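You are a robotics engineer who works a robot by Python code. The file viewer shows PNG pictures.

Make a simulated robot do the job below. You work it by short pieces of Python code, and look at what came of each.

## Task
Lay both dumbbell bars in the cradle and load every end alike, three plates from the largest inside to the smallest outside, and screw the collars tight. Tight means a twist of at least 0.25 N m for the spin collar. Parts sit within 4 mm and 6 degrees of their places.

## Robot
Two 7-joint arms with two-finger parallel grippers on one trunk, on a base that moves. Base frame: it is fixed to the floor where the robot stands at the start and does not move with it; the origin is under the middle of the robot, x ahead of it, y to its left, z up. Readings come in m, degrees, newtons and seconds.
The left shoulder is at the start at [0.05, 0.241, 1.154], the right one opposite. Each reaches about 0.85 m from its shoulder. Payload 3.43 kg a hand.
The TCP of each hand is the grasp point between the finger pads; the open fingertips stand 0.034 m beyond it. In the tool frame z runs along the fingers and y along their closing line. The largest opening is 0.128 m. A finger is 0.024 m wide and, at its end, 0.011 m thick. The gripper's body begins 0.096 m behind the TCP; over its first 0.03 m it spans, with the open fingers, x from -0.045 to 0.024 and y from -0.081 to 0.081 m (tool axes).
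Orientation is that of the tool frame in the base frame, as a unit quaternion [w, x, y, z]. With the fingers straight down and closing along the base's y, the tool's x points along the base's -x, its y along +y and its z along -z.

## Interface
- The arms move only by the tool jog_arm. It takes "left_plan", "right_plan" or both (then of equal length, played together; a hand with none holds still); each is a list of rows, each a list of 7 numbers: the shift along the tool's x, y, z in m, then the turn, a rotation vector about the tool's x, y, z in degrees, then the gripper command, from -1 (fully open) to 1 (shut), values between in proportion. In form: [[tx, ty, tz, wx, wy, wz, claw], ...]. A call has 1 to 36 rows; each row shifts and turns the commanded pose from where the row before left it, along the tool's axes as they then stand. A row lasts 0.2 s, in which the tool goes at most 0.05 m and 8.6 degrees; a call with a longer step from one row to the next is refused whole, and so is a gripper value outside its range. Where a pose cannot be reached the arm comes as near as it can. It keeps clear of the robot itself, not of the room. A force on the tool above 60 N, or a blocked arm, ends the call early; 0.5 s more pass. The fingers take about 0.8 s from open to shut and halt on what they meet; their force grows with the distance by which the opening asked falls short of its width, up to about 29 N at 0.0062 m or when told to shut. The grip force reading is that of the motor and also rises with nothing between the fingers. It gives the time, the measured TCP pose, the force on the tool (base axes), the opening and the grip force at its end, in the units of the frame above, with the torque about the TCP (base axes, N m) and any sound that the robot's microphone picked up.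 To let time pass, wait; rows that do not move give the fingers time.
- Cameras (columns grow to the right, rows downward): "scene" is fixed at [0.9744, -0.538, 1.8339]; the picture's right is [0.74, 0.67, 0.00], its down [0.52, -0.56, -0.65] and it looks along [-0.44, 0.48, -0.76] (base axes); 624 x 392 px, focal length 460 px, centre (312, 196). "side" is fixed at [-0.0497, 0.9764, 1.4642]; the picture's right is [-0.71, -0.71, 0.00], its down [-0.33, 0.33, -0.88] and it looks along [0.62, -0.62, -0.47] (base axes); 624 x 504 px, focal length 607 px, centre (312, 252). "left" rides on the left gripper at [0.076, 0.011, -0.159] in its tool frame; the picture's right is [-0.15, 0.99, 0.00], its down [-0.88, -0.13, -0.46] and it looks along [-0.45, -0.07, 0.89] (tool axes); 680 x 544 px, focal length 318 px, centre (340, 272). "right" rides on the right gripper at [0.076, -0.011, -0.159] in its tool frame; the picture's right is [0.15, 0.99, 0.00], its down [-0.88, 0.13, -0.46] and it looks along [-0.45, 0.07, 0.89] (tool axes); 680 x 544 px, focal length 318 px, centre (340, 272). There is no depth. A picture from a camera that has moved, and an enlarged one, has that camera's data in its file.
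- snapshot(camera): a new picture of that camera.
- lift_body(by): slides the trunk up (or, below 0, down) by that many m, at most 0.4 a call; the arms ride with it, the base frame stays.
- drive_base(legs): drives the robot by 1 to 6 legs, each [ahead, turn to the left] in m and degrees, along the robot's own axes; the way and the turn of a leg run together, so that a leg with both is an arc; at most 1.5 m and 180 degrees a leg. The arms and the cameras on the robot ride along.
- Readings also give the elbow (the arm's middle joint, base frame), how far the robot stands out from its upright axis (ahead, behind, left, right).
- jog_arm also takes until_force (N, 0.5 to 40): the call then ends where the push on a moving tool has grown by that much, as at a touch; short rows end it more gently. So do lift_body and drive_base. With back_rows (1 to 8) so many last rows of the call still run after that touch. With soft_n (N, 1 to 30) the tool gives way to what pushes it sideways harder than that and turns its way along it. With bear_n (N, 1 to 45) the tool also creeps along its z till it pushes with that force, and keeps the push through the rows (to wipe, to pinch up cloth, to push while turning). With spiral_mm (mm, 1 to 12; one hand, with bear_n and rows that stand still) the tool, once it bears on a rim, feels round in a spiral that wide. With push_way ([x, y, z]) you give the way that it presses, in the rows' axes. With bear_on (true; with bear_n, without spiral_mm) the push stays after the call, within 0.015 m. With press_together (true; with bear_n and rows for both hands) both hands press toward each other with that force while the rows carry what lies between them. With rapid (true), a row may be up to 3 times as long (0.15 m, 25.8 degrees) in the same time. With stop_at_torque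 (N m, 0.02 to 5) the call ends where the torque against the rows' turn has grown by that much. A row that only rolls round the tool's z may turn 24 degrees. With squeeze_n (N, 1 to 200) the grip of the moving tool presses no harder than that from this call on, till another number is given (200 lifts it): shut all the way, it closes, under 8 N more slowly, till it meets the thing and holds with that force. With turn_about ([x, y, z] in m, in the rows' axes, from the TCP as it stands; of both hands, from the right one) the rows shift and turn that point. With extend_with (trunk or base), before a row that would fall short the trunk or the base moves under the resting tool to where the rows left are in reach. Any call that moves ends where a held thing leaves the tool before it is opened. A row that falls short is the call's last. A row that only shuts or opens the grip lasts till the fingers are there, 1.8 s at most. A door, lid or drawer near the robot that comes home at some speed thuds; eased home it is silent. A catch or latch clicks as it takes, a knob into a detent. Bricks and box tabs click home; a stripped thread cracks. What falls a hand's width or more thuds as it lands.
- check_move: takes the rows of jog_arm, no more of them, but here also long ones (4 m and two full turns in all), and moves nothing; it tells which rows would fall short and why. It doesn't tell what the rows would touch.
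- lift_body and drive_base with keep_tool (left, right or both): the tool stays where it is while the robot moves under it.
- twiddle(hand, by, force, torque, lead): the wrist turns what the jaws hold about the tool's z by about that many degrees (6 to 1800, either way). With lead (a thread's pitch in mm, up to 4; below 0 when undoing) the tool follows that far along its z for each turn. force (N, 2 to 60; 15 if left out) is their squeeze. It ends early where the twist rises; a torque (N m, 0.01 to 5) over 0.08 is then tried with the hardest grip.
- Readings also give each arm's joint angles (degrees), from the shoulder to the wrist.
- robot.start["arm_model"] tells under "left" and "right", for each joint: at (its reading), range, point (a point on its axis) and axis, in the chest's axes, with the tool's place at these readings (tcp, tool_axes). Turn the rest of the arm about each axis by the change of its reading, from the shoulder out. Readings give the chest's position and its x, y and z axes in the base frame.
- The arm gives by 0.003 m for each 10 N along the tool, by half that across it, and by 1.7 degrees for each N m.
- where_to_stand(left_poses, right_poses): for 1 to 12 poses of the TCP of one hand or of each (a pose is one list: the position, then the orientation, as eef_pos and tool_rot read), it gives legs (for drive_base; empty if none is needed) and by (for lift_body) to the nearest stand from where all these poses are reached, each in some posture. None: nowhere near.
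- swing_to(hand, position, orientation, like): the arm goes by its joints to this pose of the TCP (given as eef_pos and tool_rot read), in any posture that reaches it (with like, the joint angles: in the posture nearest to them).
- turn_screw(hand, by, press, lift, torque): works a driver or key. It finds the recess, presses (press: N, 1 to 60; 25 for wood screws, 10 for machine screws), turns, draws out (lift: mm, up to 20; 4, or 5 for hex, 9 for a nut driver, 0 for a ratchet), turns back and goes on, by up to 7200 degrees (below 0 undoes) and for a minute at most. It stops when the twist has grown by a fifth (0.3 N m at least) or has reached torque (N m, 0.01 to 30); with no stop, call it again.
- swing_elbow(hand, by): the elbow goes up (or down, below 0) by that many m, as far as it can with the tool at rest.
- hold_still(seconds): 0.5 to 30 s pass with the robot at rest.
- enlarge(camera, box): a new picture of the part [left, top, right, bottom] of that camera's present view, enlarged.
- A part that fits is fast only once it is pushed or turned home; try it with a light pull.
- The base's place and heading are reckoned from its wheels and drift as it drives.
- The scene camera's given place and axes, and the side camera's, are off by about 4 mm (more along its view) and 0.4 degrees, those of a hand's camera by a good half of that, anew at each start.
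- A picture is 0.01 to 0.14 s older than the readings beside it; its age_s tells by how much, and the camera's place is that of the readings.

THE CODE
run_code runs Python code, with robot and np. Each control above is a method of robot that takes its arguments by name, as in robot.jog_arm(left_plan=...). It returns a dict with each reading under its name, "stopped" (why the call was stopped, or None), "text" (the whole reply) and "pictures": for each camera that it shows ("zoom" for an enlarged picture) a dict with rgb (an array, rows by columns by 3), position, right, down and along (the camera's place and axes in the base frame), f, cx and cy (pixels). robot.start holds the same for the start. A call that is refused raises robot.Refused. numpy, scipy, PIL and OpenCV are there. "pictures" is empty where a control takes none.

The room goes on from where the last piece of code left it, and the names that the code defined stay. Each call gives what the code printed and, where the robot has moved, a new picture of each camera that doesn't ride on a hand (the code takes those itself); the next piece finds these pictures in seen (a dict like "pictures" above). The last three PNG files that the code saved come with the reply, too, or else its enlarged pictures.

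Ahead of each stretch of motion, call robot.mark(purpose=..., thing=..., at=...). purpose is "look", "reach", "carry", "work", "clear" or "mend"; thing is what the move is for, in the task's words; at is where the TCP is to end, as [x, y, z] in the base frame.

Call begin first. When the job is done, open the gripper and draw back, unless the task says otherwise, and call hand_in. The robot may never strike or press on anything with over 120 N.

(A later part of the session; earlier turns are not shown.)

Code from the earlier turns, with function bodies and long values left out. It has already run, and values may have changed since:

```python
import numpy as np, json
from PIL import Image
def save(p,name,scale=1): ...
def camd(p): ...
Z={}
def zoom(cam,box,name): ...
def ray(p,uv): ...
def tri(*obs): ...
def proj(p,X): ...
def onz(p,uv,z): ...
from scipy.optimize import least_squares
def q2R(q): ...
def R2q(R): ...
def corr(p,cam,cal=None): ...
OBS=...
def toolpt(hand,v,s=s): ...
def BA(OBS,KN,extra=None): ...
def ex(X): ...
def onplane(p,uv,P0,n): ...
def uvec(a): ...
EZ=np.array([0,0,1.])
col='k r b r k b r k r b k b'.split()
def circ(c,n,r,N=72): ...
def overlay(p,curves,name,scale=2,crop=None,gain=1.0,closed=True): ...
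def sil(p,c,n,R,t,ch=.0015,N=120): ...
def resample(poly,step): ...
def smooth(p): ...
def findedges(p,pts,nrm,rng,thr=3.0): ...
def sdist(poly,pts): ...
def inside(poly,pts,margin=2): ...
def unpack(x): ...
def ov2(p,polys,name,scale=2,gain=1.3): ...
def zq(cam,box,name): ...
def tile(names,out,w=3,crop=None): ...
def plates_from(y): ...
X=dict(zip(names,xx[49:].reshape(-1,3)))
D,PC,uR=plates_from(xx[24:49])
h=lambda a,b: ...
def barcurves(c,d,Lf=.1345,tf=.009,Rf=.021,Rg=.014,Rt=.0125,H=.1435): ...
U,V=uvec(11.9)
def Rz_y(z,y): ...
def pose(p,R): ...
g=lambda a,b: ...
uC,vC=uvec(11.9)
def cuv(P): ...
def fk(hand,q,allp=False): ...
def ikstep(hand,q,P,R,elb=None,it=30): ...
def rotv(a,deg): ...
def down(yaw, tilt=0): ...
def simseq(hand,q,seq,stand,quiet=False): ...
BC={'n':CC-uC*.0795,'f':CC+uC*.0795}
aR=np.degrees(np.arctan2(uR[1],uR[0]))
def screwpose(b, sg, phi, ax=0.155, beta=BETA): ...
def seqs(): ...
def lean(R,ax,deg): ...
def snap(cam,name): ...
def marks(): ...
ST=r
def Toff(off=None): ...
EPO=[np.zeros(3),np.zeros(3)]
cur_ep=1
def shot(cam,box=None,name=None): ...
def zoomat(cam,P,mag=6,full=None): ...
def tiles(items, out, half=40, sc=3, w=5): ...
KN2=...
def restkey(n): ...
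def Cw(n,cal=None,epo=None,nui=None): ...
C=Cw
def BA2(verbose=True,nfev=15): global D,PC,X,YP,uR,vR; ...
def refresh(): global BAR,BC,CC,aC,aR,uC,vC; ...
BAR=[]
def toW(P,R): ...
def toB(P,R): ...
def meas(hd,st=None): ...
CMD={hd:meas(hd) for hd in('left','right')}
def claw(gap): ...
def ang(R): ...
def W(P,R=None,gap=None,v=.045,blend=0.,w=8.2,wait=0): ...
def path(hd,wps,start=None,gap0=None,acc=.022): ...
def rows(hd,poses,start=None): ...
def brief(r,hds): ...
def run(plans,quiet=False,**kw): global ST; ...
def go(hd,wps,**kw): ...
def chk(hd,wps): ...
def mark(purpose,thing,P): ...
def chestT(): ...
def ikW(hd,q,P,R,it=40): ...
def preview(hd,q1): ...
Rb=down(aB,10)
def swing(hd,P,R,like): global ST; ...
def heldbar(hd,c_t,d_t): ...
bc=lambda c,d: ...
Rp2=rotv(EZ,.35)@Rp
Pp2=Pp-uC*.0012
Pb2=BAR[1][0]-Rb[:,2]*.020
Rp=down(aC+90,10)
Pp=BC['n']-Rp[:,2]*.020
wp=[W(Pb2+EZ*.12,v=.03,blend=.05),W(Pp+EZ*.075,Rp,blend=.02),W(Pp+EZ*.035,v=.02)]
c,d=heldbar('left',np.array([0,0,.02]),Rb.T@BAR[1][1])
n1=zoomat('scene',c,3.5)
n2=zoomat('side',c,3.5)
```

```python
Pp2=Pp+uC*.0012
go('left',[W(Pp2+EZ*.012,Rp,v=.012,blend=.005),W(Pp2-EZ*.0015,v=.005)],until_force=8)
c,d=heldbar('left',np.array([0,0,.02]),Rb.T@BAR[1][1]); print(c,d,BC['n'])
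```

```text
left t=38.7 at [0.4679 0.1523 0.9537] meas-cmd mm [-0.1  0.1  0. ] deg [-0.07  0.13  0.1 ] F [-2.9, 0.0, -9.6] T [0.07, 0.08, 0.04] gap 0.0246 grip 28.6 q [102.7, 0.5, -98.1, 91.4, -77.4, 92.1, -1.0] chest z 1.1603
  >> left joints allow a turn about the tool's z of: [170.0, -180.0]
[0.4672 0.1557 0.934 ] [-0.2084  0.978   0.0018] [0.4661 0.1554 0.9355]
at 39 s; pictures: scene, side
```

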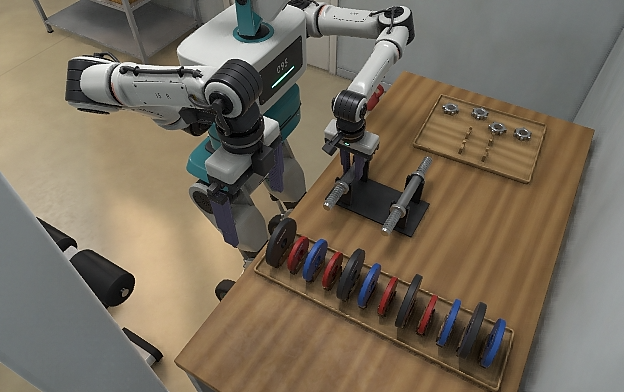

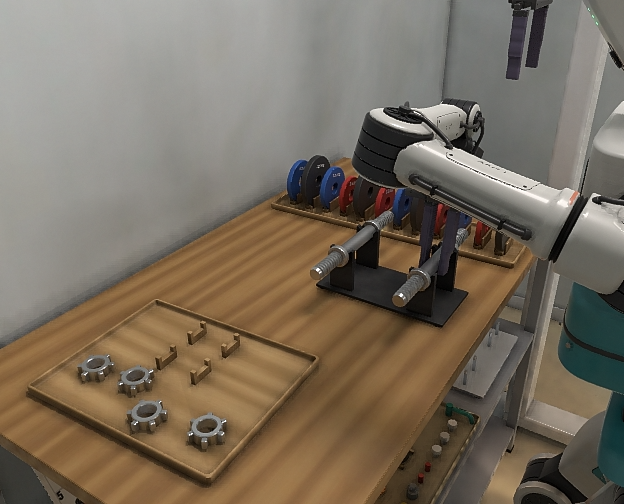

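```python
Pc,Rc=chestT(); park=Pc+Rc@np.array([.27,.48,0]); park[2]=1.03
mark('clear','second dumbbell bar',park)
wp=[W(CMD['left'][0],gap=.046,wait=3),W(Pp2-Rp[:,2]*.09,v=.03,blend=.04),W(park,down(aC+80),gap=.075)]
chk('left',wp); go('left',wp)
for th in (15,25):
    print('theta',th)
    stand=(.111,.086,11.9+th,1.16); R_=[]
    for i,b,sg,lp,lq in [(0,'n',1,15,0),(7,'n',-1,0,0),(4,'f',1,0,-15)]:
        R=lean(down(aR+90),uR,lp);R2=lean(down(11.9),vC,lq)
        R_+=[(f'pick{i}',PC[i]-R[:,2]*.057,R),(f'place{b}{sg}',BC[b]+sg*vC*.16-R2[:,2]*.057,R2)]
    for i,b,sg,al,lq in [(10,'f',-1,38,0),(2,'n',1,0,0),(11,'n',-1,38,0),(5,'f',1,0,-15),(1,'n',1,0,0),(6,'n',-1,25,0)]:
        R=down(aR,al);R2=lean(down(11.9+90,al),vC,lq)
        R_+=[(f'pick{i}',PC[i]-R[:,2]*.025,R),(f'place{b}{sg}',BC[b]+sg*vC*.16-R2[:,2]*.025,R2)]
    simseq('right',[90,50,-90,100,100,-90,0],R_,stand)
```

```text
19 rows; every row is in reach
left t=44.0 at [0.2536 0.6299 1.0313] meas-cmd mm [-1.9 -0.   1.3] deg [-0.08  0.08 -0.1 ] F [-0.6, -0.4, -0.4] T [0.01, 0.0, -0.02] gap 0.0746 grip 0.0 q [107.9, 102.8, -82.7, 119.3, -80.8, 113.5, -82.3] chest z 1.1566
  >> left joints allow a turn about the tool's z of: [90.0, -250.0]
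theta 15
pick0          [ 82 117 -75 133 111 -85 -60] margin 10 err 0.0 0.0 elbow [-0.07 -0.53  0.02]
placen1        [103   9 -92  94 103 -89 100] margin 26 err 0.0 0.0 elbow [ 0.35 -0.27  0.07]
pick7          [ 97  51 -93  57  92 -95 -71] margin 20 err 0.0 0.0 elbow [ 0.26 -0.47  0.03]
placen-1       [105  73 -90 134 103 -97  76] margin 10 err 0.0 0.0 elbow [ 0.15 -0.53  0.03]
pick4          [ 97  76 -89 101  93 -97 -51] margin 17 err 0.0 0.0 elbow [ 0.14 -0.54  0.01]
placef1        [102   8 -95  78  87 -87  85] margin 27 err 0.0 0.0 elbow [ 0.35 -0.27  0.06]
pick10         [ 82  56 -84  65  69 -53  29] margin 61 err 0.0 0.0 elbow [ 0.24 -0.49 -0.02]
placef-1       [ 66  77 -65  94 118 -73 -64] margin 41 err 0.0 0.0 elbow [ 0.13 -0.54 -0.03]
pick2          [ 64  91 -62 123  91 -91  46] margin 20 err 0.0 0.0 elbow [ 0.07 -0.55  0.  ]
placen1        [ 98   9 -93  95  98 -88  11] margin 26 err 0.0 0.0 elbow [ 0.36 -0.27  0.04]
pick11         [ 80  44 -77  43  71 -52  16] margin 41 err 0.0 0.0 elbow [ 0.28 -0.44 -0.04]
placen-1       [ 66 105 -74 129 123 -59 -62] margin 14 err 0.0 0.0 elbow [-0.   -0.55  0.03]
pick5          [ 77  69 -72  90  85 -96  33] margin 18 err 0.0 0.0 elbow [ 0.18 -0.52 -0.02]
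placef1        [ 97   8 -94  77  82 -87  -6] margin 28 err 0.0 0.0 elbow [ 0.36 -0.27  0.03]
pick1          [ 86  98 -86 133  90 -90  48] margin 11 err 0.0 0.0 elbow [ 0.03 -0.55  0.  ]
placen1        [ 99   9 -94  95  99 -87  11] margin 28 err 0.0 0.0 elbow [ 0.36 -0.27  0.05]
pick6          [ 83  79 -87 106  71 -68  44] margin 38 err 0.0 0.0 elbow [ 0.13 -0.54 -0.01]
placen-1       [ 77  97 -75 133 109 -71 -41] margin 10 err 0.0 0.0 elbow [ 0.03 -0.55  0.01]
theta 25
pick0          [ 83 137 -78 136 113 -86 -68] margin 8 err 0.0 0.0 elbow [-0.16 -0.47  0.03]
placen1        [102  22 -91 104 102 -90 108] margin 24 err 0.0 34.3 elbow [ 0.34 -0.34  0.06]
pick7          [ 98  71 -92  70  90 -96 -67] margin 18 err 0.0 0.0 elbow [ 0.17 -0.53  0.02]
placen-1       [  94   91  -76  141  104 -101   77] margin 2 err 0.0 0.0 elbow [ 0.07 -0.55  0.01]
pick4          [ 77  94 -68 109  94 -98 -52] margin 17 err 0.0 0.0 elbow [ 0.05 -0.55  0.01]
placef1        [101  23 -94  91  85 -91  92] margin 23 err 0.0 0.0 elbow [ 0.34 -0.35  0.05]
pick10         [ 80  75 -84  77  69 -52  33] margin 62 err 0.0 0.0 elbow [ 0.15 -0.53 -0.01]
placef-1       [ 73  96 -78 101 126 -68 -69] margin 38 err 0.0 0.0 elbow [ 0.04 -0.55  0.01]
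pick2          [ 55 113 -62 129  97 -78  42] margin 14 err 0.0 0.0 elbow [-0.03 -0.53  0.07]
placen1        [ 97  22 -91 105  96 -90  19] margin 25 err 0.0 0.0 elbow [ 0.34 -0.34  0.03]
pick11         [ 77  65 -79  60  71 -51  23] margin 57 err 0.0 0.0 elbow [ 0.2  -0.51 -0.03]
placen-1       [ 80 123 -88 134 124 -62 -66] margin 10 err 0.0 0.0 elbow [-0.1  -0.51  0.03]
pick5          [ 62  87 -59  98  89 -93  34] margin 21 err 0.0 0.0 elbow [ 0.08 -0.55 -0.01]
placef1        [ 96  24 -93  90  81 -89   1] margin 25 err 0.0 0.0 elbow [ 0.34 -0.35  0.03]
pick1          [ 78 118 -82 138  92 -84  43] margin 5 err 0.0 0.0 elbow [-0.08 -0.52  0.03]
placen1        [ 98  22 -93 105  98 -88  18] margin 26 err 0.0 0.0 elbow [ 0.34 -0.34  0.04]
pick6          [ 81  97 -86 113  72 -66  44] margin 31 err 0.0 0.0 elbow [ 0.03 -0.55  0.  ]
placen-1       [ 78 117 -79 139 112 -69 -47] margin 5 err 0.0 0.0 elbow [-0.07 -0.53  0.03]
at 44 s; pictures: scene, side
```

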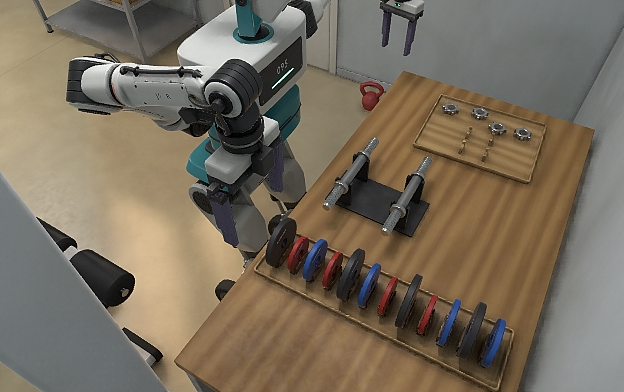

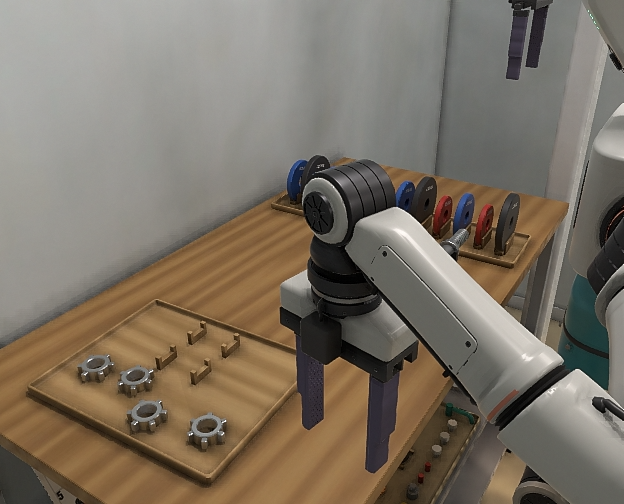

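```python
def turn(deg):
    global ST,cur_ep
    Pc,Rc=chestT(); rel={hd:(Rc.T@(meas(hd)[0]-Pc)) for hd in CMD}
    r=robot.drive_base(legs=[[0,deg]]); ST=r
    EPO.append(EPO[cur_ep].copy()); cur_ep=len(EPO)-1
    for hd in CMD: CMD[hd]=meas(hd)
    print(r['robot x, y, heading'],r['chest position']); brief(r,CMD)
mark('reach','first black plate',PC[0]+EZ*.057)
turn(16)
n=shot('right'); overlay(C(n),marks()+bc(BC['n'],vC)+bc(BC['f'],vC)+[circ(PC[i]-uR*D[col[i]][1]/2,uR,D[col[i]][0]) for i in range(12)],'o0.png',1.5,crop=(0,0,680,400))
n=shot('left'); overlay(C(n),marks(),'o1.png',1.5,crop=(0,0,680,400))
```

```text
[0.0949, 0.1038, 27.8] [0.0917, 0.1027, 1.1566]
left t=45.6 at [0.1    0.6556 1.0288] meas-cmd mm [0. 0. 0.] deg [0. 0. 0.] F [-0.3, 0.0, 0.2] T [-0.02, 0.0, -0.03] gap 0.0746 grip 0.2 q [107.7, 102.7, -82.7, 119.3, -80.9, 113.3, -81.8] chest z 1.1566
right t=45.6 at [ 0.6323 -0.0995  1.2304] meas-cmd mm [0. 0. 0.] deg [0. 0. 0.] F [-0.3, -0.2, -0.8] T [0.02, 0.01, -0.02] gap 0.128 grip 0.1 q [-5.3, 135.5, 18.4, 80.6, 134.5, -104.3, 6.4] chest z 1.1566
at 46 s; pictures: scene, side, o0.png, o1.png
```

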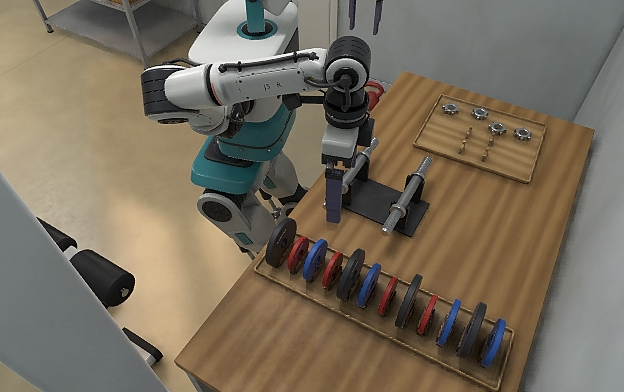

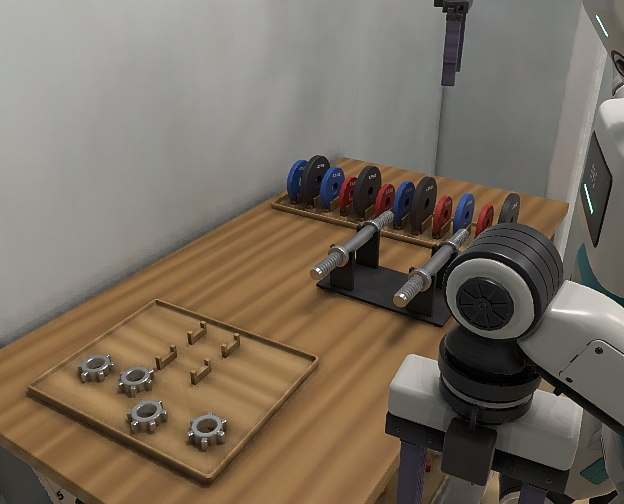

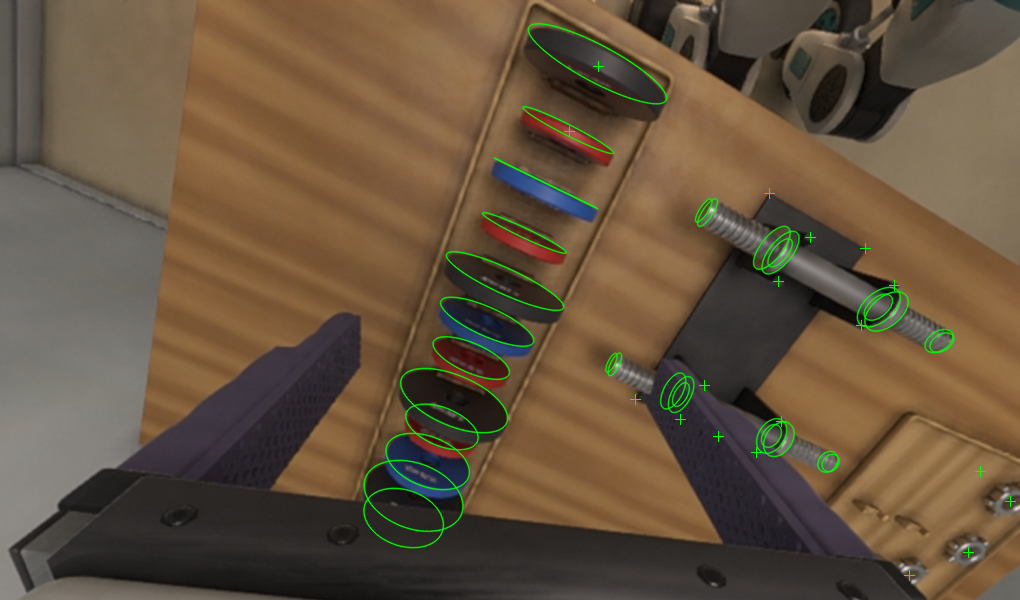

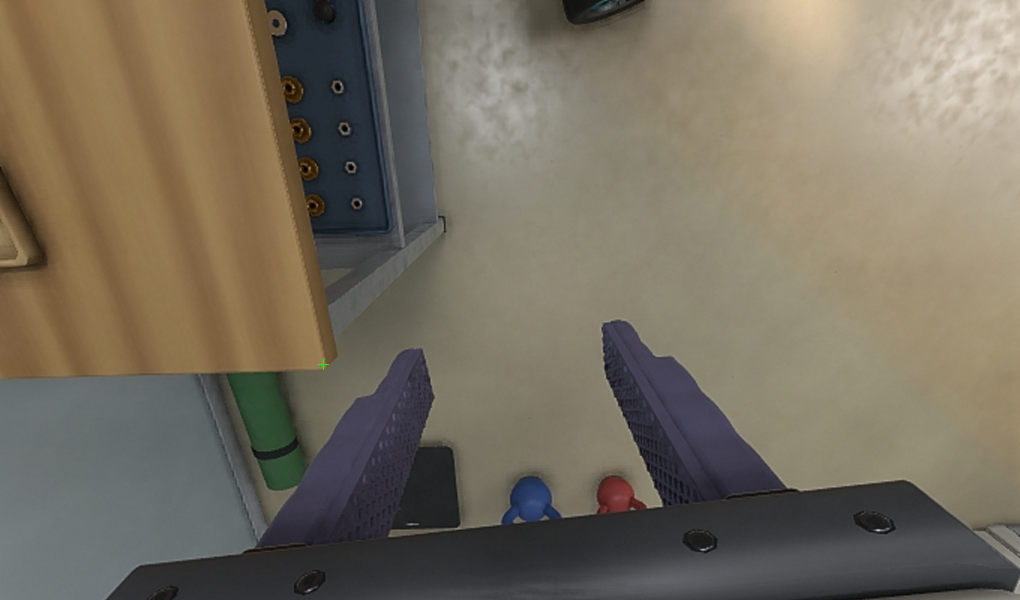

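```python
E={(b,sg):BC[b]+sg*vC*.145 for b in 'nf' for sg in(1,-1)}
it=[('side','n+',E['n',1]),('side','f+',E['f',1]),('scene','n-',E['n',-1]),('scene','f-',E['f',-1]),('left','tc2',X['tc2']),
 ('right','n-',E['n',-1]),('right','f-',E['f',-1])]+[('right',k,X[k]) for k in ['A','B','Cc','h_np_n','h_np_f','h_nm_n','h_nm_f','col2']]
info,get=tiles(it,'o0.png',half=60,sc=2)
n1=shot('scene',(290,150,394,240)); save(Z[n1],'o1.png',1.5)
n2=shot('side',(395,0,499,90)); 
for nn,k in ((n1,1),(n2,2)):
    P,R=meas('right'); overlay(C(nn),[np.array([P+R@np.array([x,y,z]) for x,z in[(-.012,-.05),(-.012,.034),(.012,.034),(.012,-.05)]]) for y in(-.064,.064,-.075,.075)],f'o{k}.png',1.5,closed=False)
```

```text
at 46 s; pictures: o0.png, o1.png, o2.png
```

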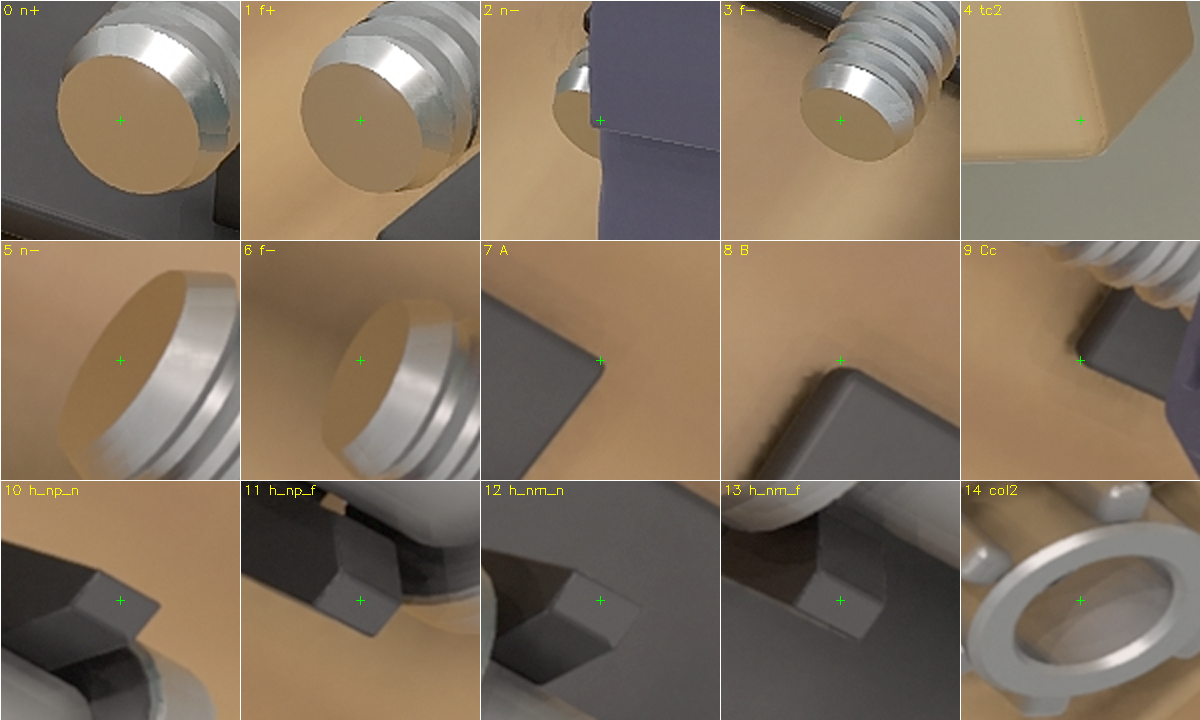

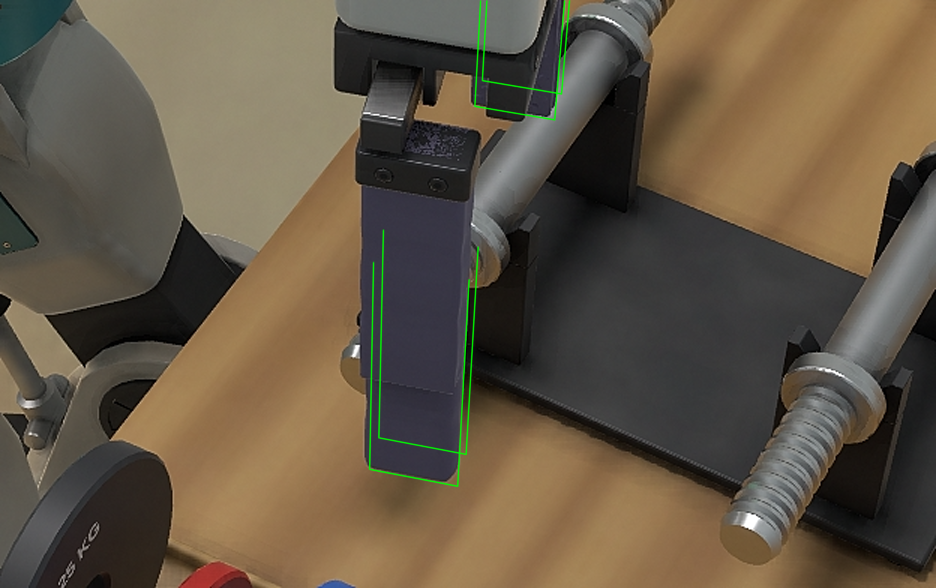

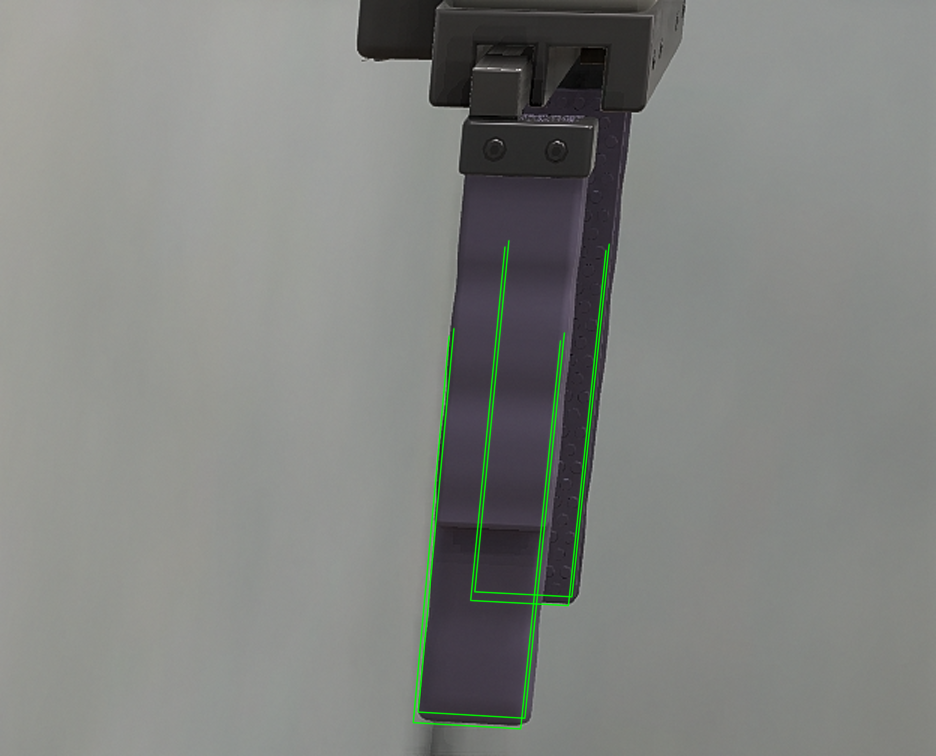

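```python
picks=[(128.5,124),(361,127),(602,124),(851,125),(1100,152),(125,358),(367,371),(603,368),(843,374),(1083,352),(116,605),(357,602),(594,608.5),(840,603),(1094,610)]
BO=[]
for i,pk in enumerate(picks):
    if info[i][1] in OBS: OBS[info[i][1]].append(get(i,*pk))
    else: BO.append((info[i][1],get(i,*pk)))
for nn,v_,du in((n1,(0,-.075,.034),(-4.3,-.5)),(n2,(0,.07,.034),(4,-.5))):
    P,R=meas('right'); KN2.append((nn,tuple(proj(C(nn),P+R@np.array(v_))+du),toolpt('right',v_,ST),cur_ep))
BA2(verbose=False); refresh()
AX={}
def fitbar(b,obs,z0=.935):
    def ends(x): 
        c=BC[b]*[1,1,0]+uC*x[0]+vC*x[1]+EZ*x[2]; d=vC+uC*x[3]; d/=np.linalg.norm(d); return c,d
    def res(x):
        c,d=ends(x); r=[x[0]/.002,(x[2]-z0)/.002,x[3]/.02]
        for lab,(n,uv) in obs:
            if lab[0]==b: r+=list((proj(C(n),c+d*.1447*(1 if lab[1]=='+' else -1))-uv)/1.5)
        return r
    o=least_squares(res,[0,0,z0,0],x_scale=.001); AX[b]=ends(o.x); print(b,np.round(o.x*1000,1),np.round(o.fun,1))
for b in 'nf': fitbar(b,BO)
```

```text
scene [-2.0606  1.5014 -3.8608] [ 0.3555 -0.7309  0.2965]
side [-0.407   0.6306  1.5703] [ 0.046  -0.0944  0.3334]
left [-2.2922 -0.0299  3.1931] [ 0.0237 -0.0501 -0.1051]
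right [-2.1241  1.389  -1.7923] [-0.0127  0.1682 -0.1056]
stand 1 [0.2442 1.2747] 0.5739546135085858
stand 2 [-0.3468  1.0033] 0.5029663713723987
rest [0.118  0.5784 1.1902] [-0.1 -0.3 -0.1] [ 0.03 -0.01  0.01]
rest [0.265  0.2888 1.3706] [ 0.3 -0.1  0.6] [-0.04  0.05  0.07]
rest [0.295  0.439  1.3701] [-0.5  0.4 -0.3] [ 0.02 -0.04 -0.1 ]
rest [ 0.3003 -0.4467  1.3898] [-1.3 -0.1  0.3] [-0.09  0.06  0.02]
rest [ 0.4762 -0.2752  1.3903] [ 0.5 -0.3 -0.2] [ 0.05  0.   -0.  ]
rest [ 0.5665 -0.1513  1.3892] [ 0.3  0.6 -0.2] [ 0.03 -0.03 -0.03]
[ 0.0622  0.0147  0.0522  0.013   0.0447  0.0119  0.9167  0.907   0.8994  0.0135  0.4776 -0.1288  0.0469] 139.2022392311644 10
[0.5442 0.1721 0.9456] 11.905735416270474 0.07977404460242345 0.09984852588728668 13.481166035976857
n [ -0.9  -0.1 934.4   0.3] [-0.5 -0.3  0.  -0.2  0.3 -2.1 -1.4 -0.7  0.9]
f [  0.4   0.8 934.1  -4.1] [ 0.2 -0.4 -0.2 -0.2  0.5 -1.2 -1.4 -0.9  0.7]
at 46 s; pictures: none, as the robot has not moved
```

```python
Rk=lean(down(aR+90),uR,15); print(Rk[:,2]@V)
Pk=PC[0]-Rk[:,2]*.0585; Pa=Pk-Rk[:,2]*.075
for like in ([82,110,-75,133,111,-85,-60],[30,110,-30,133,111,-85,-60]):
    q1,ep,er,el=ikW('right',like,Pa,Rk); print(q1,ep,er); preview('right',q1)
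```

```text
0.2587204969784253
[ 75.4244 120.5358 -55.9596 126.9916 122.6685 -95.4839 -62.2177] 1.908633158973494e-06 0.00025491972283822004
0.0 tcp [ 0.596 -0.228  1.231] wrist [ 0.596 -0.228  1.467] elbow [ 0.326 -0.327  1.379] z [-0.  0. -1.]
0.12 tcp [ 0.571 -0.263  1.223] wrist [ 0.567 -0.261  1.459] elbow [ 0.292 -0.347  1.374] z [ 0.01 -0.01 -1.  ]
0.25 tcp [ 0.545 -0.291  1.207] wrist [ 0.54  -0.29   1.443] elbow [ 0.261 -0.366  1.361] z [ 0.02 -0.01 -1.  ]
0.38 tcp [ 0.521 -0.31   1.185] wrist [ 0.515 -0.315  1.421] elbow [ 0.233 -0.383  1.343] z [ 0.03  0.01 -1.  ]
0.5 tcp [ 0.499 -0.318  1.157] wrist [ 0.494 -0.332  1.393] elbow [ 0.21  -0.398  1.32 ] z [ 0.04  0.05 -1.  ]
0.62 tcp [ 0.48  -0.317  1.128] wrist [ 0.477 -0.342  1.362] elbow [ 0.193 -0.411  1.293] z [ 0.04  0.1  -0.99]
0.75 tcp [ 0.465 -0.306  1.098] wrist [ 0.463 -0.343  1.331] elbow [ 0.181 -0.422  1.263] z [ 0.05  0.15 -0.99]
0.88 tcp [ 0.453 -0.286  1.07 ] wrist [ 0.452 -0.335  1.3  ] elbow [ 0.175 -0.431  1.233] z [ 0.06  0.2  -0.98]
1.0 tcp [ 0.442 -0.259  1.046] wrist [ 0.443 -0.32   1.274] elbow [ 0.175 -0.437  1.203] z [ 0.07  0.25 -0.97]
[ 61.0892 126.6232 -49.3311 126.9925 127.2972 -87.0748 -68.0953] 2.070051280675271e-06 0.00024132544163953768
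0.0 tcp [ 0.596 -0.228  1.231] wrist [ 0.596 -0.228  1.467] elbow [ 0.326 -0.327  1.379] z [-0.  0. -1.]
0.12 tcp [ 0.576 -0.255  1.22 ] wrist [ 0.573 -0.252  1.456] elbow [ 0.297 -0.342  1.377] z [ 0.01 -0.02 -1.  ]
0.25 tcp [ 0.556 -0.277  1.203] wrist [ 0.551 -0.274  1.439] elbow [ 0.27  -0.357  1.369] z [ 0.02 -0.02 -1.  ]
0.38 tcp [ 0.534 -0.294  1.182] wrist [ 0.529 -0.295  1.418] elbow [ 0.245 -0.371  1.358] z [ 0.02 -0.   -1.  ]
0.5 tcp [ 0.513 -0.303  1.157] wrist [ 0.509 -0.311  1.393] elbow [ 0.222 -0.384  1.342] z [ 0.03  0.03 -1.  ]
0.62 tcp [ 0.494 -0.305  1.129] wrist [ 0.49  -0.323  1.364] elbow [ 0.201 -0.395  1.323] z [ 0.04  0.07 -1.  ]
0.75 tcp [ 0.475 -0.298  1.1  ] wrist [ 0.473 -0.328  1.334] elbow [ 0.184 -0.406  1.301] z [ 0.05  0.12 -0.99]
0.88 tcp [ 0.458 -0.282  1.072] wrist [ 0.457 -0.327  1.303] elbow [ 0.171 -0.415  1.277] z [ 0.06  0.18 -0.98]
1.0 tcp [ 0.442 -0.259  1.046] wrist [ 0.443 -0.32   1.274] elbow [ 0.162 -0.423  1.252] z [ 0.07  0.25 -0.97]
at 46 s; pictures: none, as the robot has not moved
```

```python
mark('reach','first black plate',Pk)
swing('right',Pa,Rk,[88,118,-76,127,112,-104,-56])
def platecurves(c,n,k,hole=.0138):
    R,t=D[k]; return [circ(c+n*(t/2-.0015),n,R),circ(c-n*(t/2-.0015),n,R),circ(c+n*t/2,n,hole),circ(c-n*t/2,n,hole)]
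n=shot('right'); ov2(C(n),[sil(C(n),PC[i],uR,*D[col[i]]) for i in range(5)],'o0.png',1.5)
```

```text
right t=49.5 at [ 0.4848 -0.163   1.0455] meas-cmd mm [-0.8 -0.6 -0.2] deg [-0.13  0.08 -0.03] F [-0.6, 0.2, 0.4] T [0.0, -0.01, -0.01] gap 0.128 grip 0.0 q [92.7, 115.9, -66.1, 127.2, 119.1, -103.8, -56.9] chest z 1.1563
at 49 s; pictures: scene, side, o0.png
```

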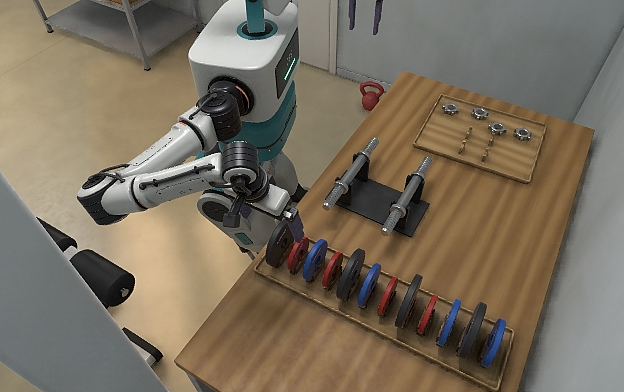

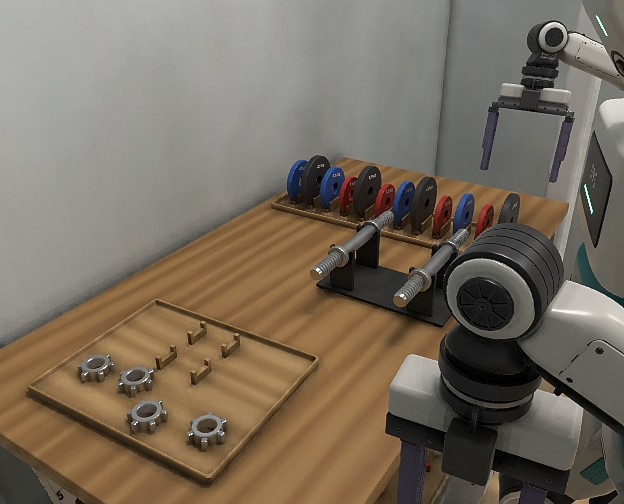

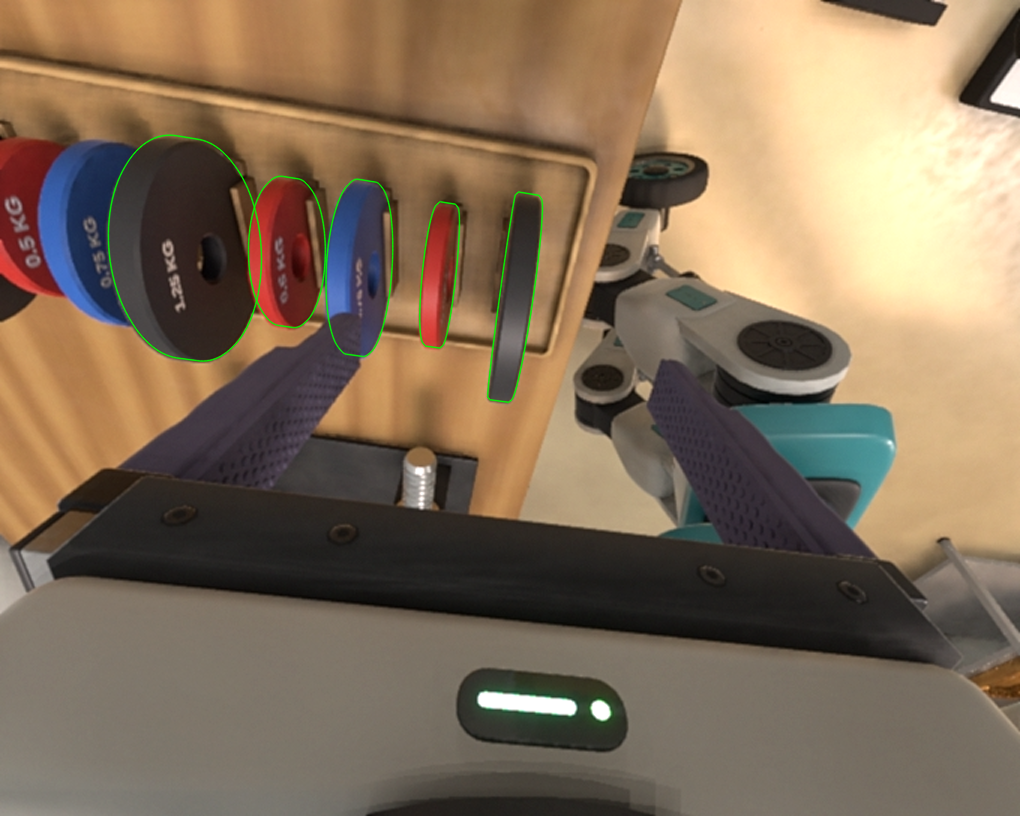

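```python
HELD={}
def note_grip(hd,c,n):
    Pm,Rm=meas(hd); Pc,Rc=CMD[hd]; P=(Pm*2+Pc)/3
    HELD[hd]=[Rc.T@(c-P),Rc.T@n]; print('held at',HELD[hd])
def held(hd):
    P,R=meas(hd); return P+R@HELD[hd][0],R@HELD[hd][1]
def onbar(b,sg,ax): c,d=AX[b]; return c+d*sg*ax
def tcp_for(hd,c,R): return c-R@HELD[hd][0]
def barerr(b,sg,c):
    c0,d=AX[b]; e=c-c0; return np.round(np.array([e@np.cross(d,EZ),e[2],e@d*sg])*1000,1)
go('right',[W(Pk-Rk[:,2]*.035,gap=.03,v=.010,blend=.01),W(Pk,v=.014),W(Pk,gap=0,wait=3)])
note_grip('right',PC[0],uR); HELD['right'][0][1]=0
Rq=down(aC); c1=onbar('n',1,.166)
mark('carry','first black plate',tcp_for('right',onbar('n',1,.0785),Rq))
top=lambda P,z: np.array([P[0],P[1],z])
wp=[W(top(Pk,1.11),v=.03,blend=.05),W(top(tcp_for('right',onbar('n',1,.176),Rq),1.11),Rq,blend=.04),W(tcp_for('right',c1,Rq),v=.03,wait=1)]
chk('right',wp)
```

```text
right t=52.3 at [ 0.4812 -0.1428  0.973 ] meas-cmd mm [ 0.   0.8 -0.2] deg [-0.07  0.32  0.09] F [-2.6, -0.4, -0.3] T [-0.05, 0.14, -0.02] gap 0.0147 grip 29.2 q [88.9, 118.6, -78.5, 133.8, 110.8, -89.7, -58.6] chest z 1.1542
  >> left_mean force: [0.06, -0.26, -0.13] | right_mean force: [-1.95, 0.01, -0.14] | right joints allow a turn about the tool's z of: [260.0, -110.0]
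held at [array([0.0005, 0.0001, 0.0582]), array([ 0., -1.,  0.])]
22 rows; every row is in reach
at 52 s; pictures: scene, side
```

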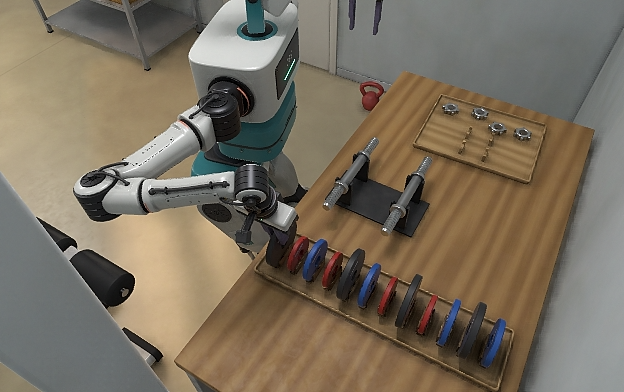

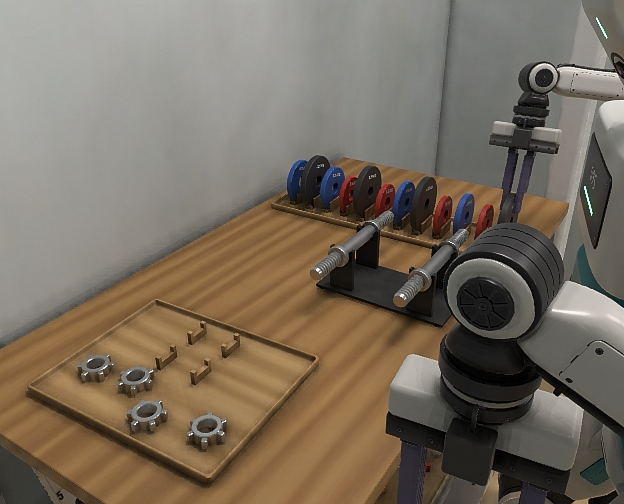

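```python
go('right',wp)
def look_plate(k,b,sg,cams_=('scene','side','right'),mag=4):
    c,nn=held('right'); print('model: du,dz,axial mm',barerr(b,sg,c))
    ims=[];ns=[]
    for cam in cams_:
        n=zoomat(cam,c,mag if cam!='right' else 2); ns.append(n)
        ims.append(overlay(C(n),platecurves(c,nn,k)+[(x,(0,160,255)) for x in bc(*AX[b])],None,1,gain=1.25))
    Hh=max(i.shape[0] for i in ims)
    Image.fromarray(np.hstack([np.pad(i,((0,Hh-i.shape[0]),(0,0),(0,0))) for i in ims])).save('o0.png'); return ns
ns=look_plate('k','n',1)
```

```text
right t=57.3 at [0.4323 0.3182 0.9941] meas-cmd mm [0.8 0.3 1.4] deg [0.1  0.13 0.3 ] F [0.4, 1.0, -13.0] T [0.03, -0.05, -0.01] gap 0.0147 grip 28.5 q [103.0, 9.2, -91.5, 93.7, 102.8, -89.5, 100.6] chest z 1.1582
  >> right joints allow a turn about the tool's z of: [100.0, -270.0]
model: du,dz,axial mm [  0.7   1.4 166.2]
at 57 s; pictures: scene, side, o0.png
```

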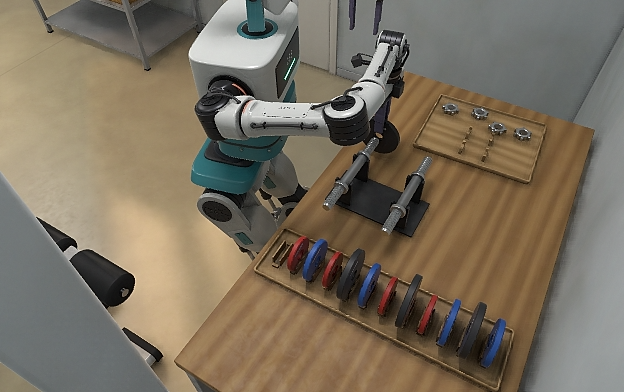

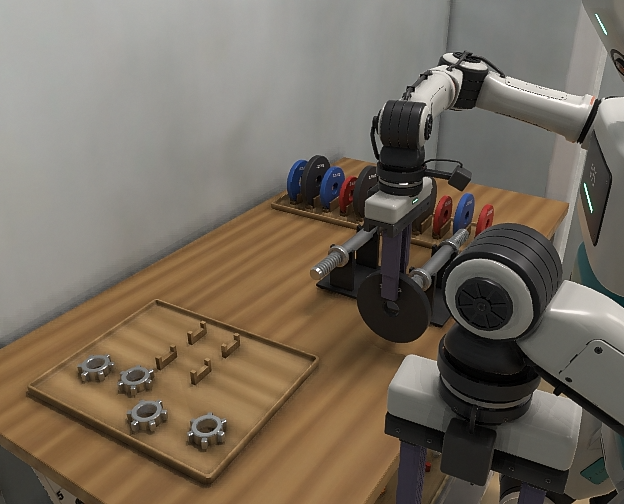

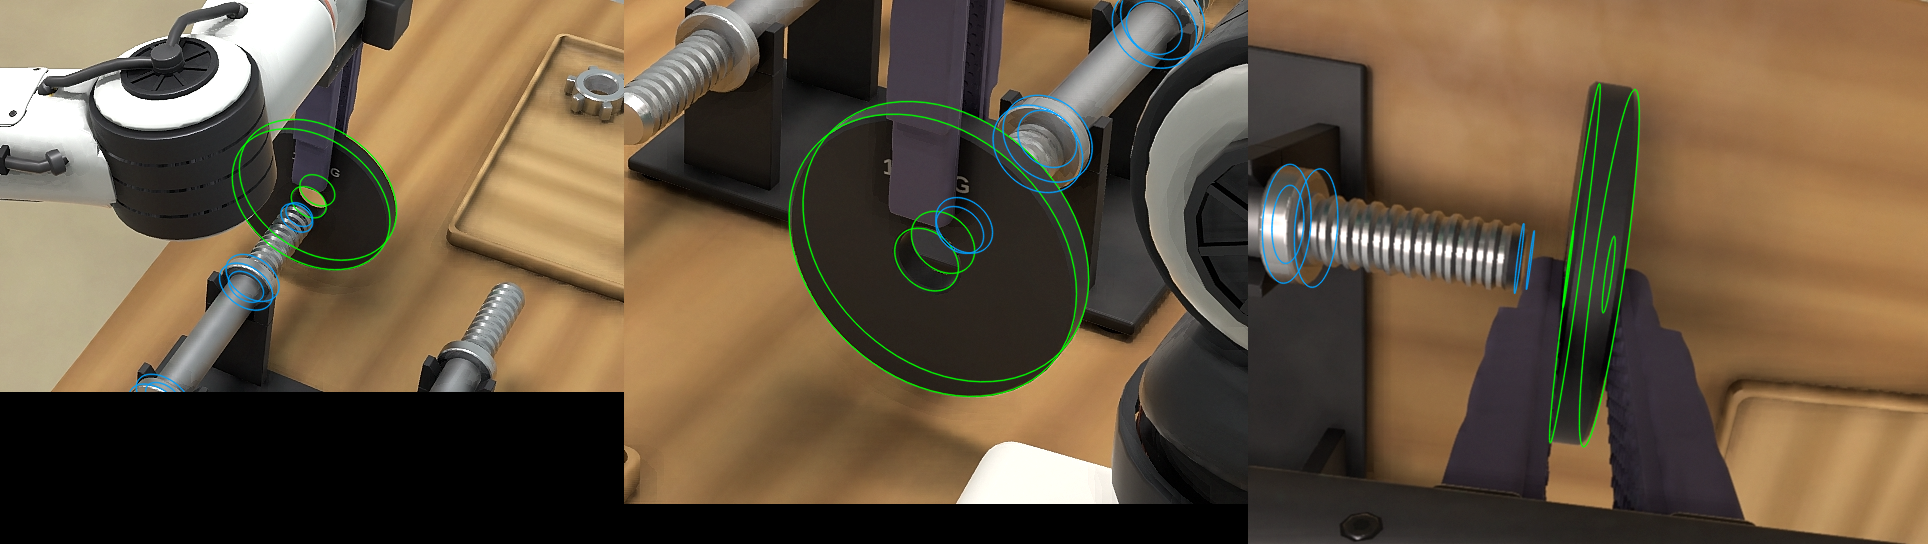

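```python
def fitplate(k,ns,c,nn,rngs=(6,4,2.5),sp=.003,sa=.05):
    x=np.zeros(5); a1=np.cross(nn,EZ); a1/=np.linalg.norm(a1); a2=np.cross(a1,nn)
    def pz(x): n=nn+a1*x[3]+a2*x[4]; return c+x[:3],n/np.linalg.norm(n)
    ps=[]
    for n in ns: smooth(Z[n]); ps.append(C(n))
    for rng in rngs:
        dat=[]
        for p in ps:
            pts,nr=resample(sil(p,*pz(x),*D[k]),6); e,ok=findedges(p,pts,nr,rng,thr=5); dat.append(e[ok])
        def res(x): return np.concatenate([sdist(sil(p,*pz(x),*D[k]),e) for p,e in zip(ps,dat) if len(e)]+[x[:3]/sp,x[3:]/sa])
        o=least_squares(res,x,x_scale=[.001]*3+[.01]*2,loss='cauchy',f_scale=.7); x=o.x
    print('fit shift mm',np.round(x[:3]*1000,1),'tilt deg',np.round(np.degrees(x[3:]),1),'n',[len(e) for e in dat],'med',np.round(np.median(abs(o.fun)),2))
    return pz(x)
c,nn=held('right'); cf,nf=fitplate('k',ns[:2],c,nn); e=barerr('n',1,cf); print(e,nf,AX['n'][1])
corr_=-(uC*e[0]+EZ*e[1])/1000
P0=CMD['right'][0]+corr_*.8; d=AX['n'][1]
go('right',[W(P0-d*.006,v=.005,blend=.003),W(P0-d*(e[2]/1000-.0785),v=.005)],until_force=5)
print(barerr('n',1,held('right')[0]))
```

```text
fit shift mm [ 0.  -0.6 -0.5] tilt deg [0.3 0.1] n [55, 128] med 0.15
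[  0.6   0.9 165.7] [ 0.207  -0.9784 -0.001 ] [-0.206   0.9786  0.    ]
right t=61.4 at [0.4496 0.232  0.9921] meas-cmd mm [ 0.5 -0.5  0.1] deg [0.11 0.01 0.3 ] F [2.0, 1.0, -11.9] T [0.0, -0.08, -0.01] gap 0.0147 grip 29.0 q [103.9, 25.4, -91.3, 111.0, 103.3, -89.7, 101.7] chest z 1.1544
  >> right joints allow a turn about the tool's z of: [70.0, -270.0]
[-0.1 -0.6 78.3]
at 61 s; pictures: scene, side
```

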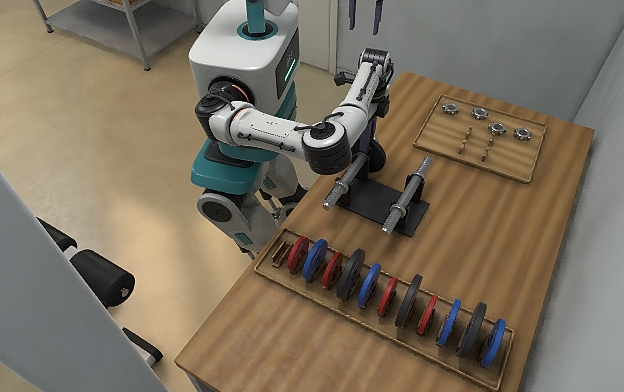

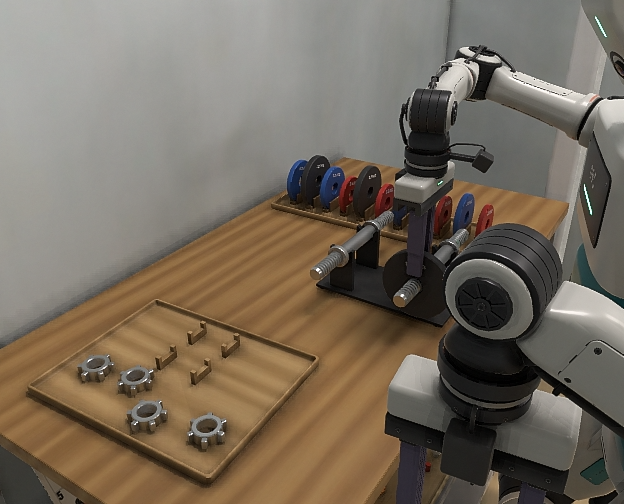

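```python
def release(hd,thing,gap,wait=3):
    mark('clear',thing,CMD[hd][0]+EZ*.07); return go(hd,[W(CMD[hd][0],gap=gap,wait=wait)],quiet=True)
release('right','first black plate',.03)
Rk=down(aR+90); Pk=PC[4]-Rk[:,2]*.0585
mark('reach','second black plate',Pk)
P0=CMD['right'][0]
go('right',[W(top(P0,1.075),v=.03,blend=.03),W(top(Pk,1.075),Rk,blend=.035),W(Pk+EZ*.02,v=.025,blend=.004),W(Pk,v=.012),W(Pk,gap=0,wait=3)])
note_grip('right',PC[4],uR); HELD['right'][0][1]=0
n1=zoomat('side',BC['n']+vC*.08,5); n2=zoomat('scene',BC['n']+vC*.03,4)
for i,n in enumerate([n1,n2]): overlay(C(n),platecurves(onbar('n',1,.0775)-EZ*.001,vC,'k')+[(x,(0,160,255)) for x in bc(*AX['n'])],f'o{i}.png',1.3,gain=1.2)
```

```text
right t=68.8 at [ 0.6595 -0.0862  0.9762] meas-cmd mm [-0.6 -1.1  1. ] deg [ 0.21  0.27 -0.15] F [-2.4, 0.7, 2.9] T [0.01, 0.17, 0.0] gap 0.0147 grip 29.4 q [96.6, 78.3, -87.1, 101.9, 93.6, -99.0, -51.0] chest z 1.1547
  >> left_mean force: [-0.07, -0.06, -0.08] | right_mean force: [-0.83, 0.03, 0.32] | right joints allow a turn about the tool's z of: [220.0, -120.0]
held at [array([-0.0006, -0.0005,  0.0592]), array([ 0., -1.,  0.])]
at 69 s; pictures: scene, side, o0.png, o1.png
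```

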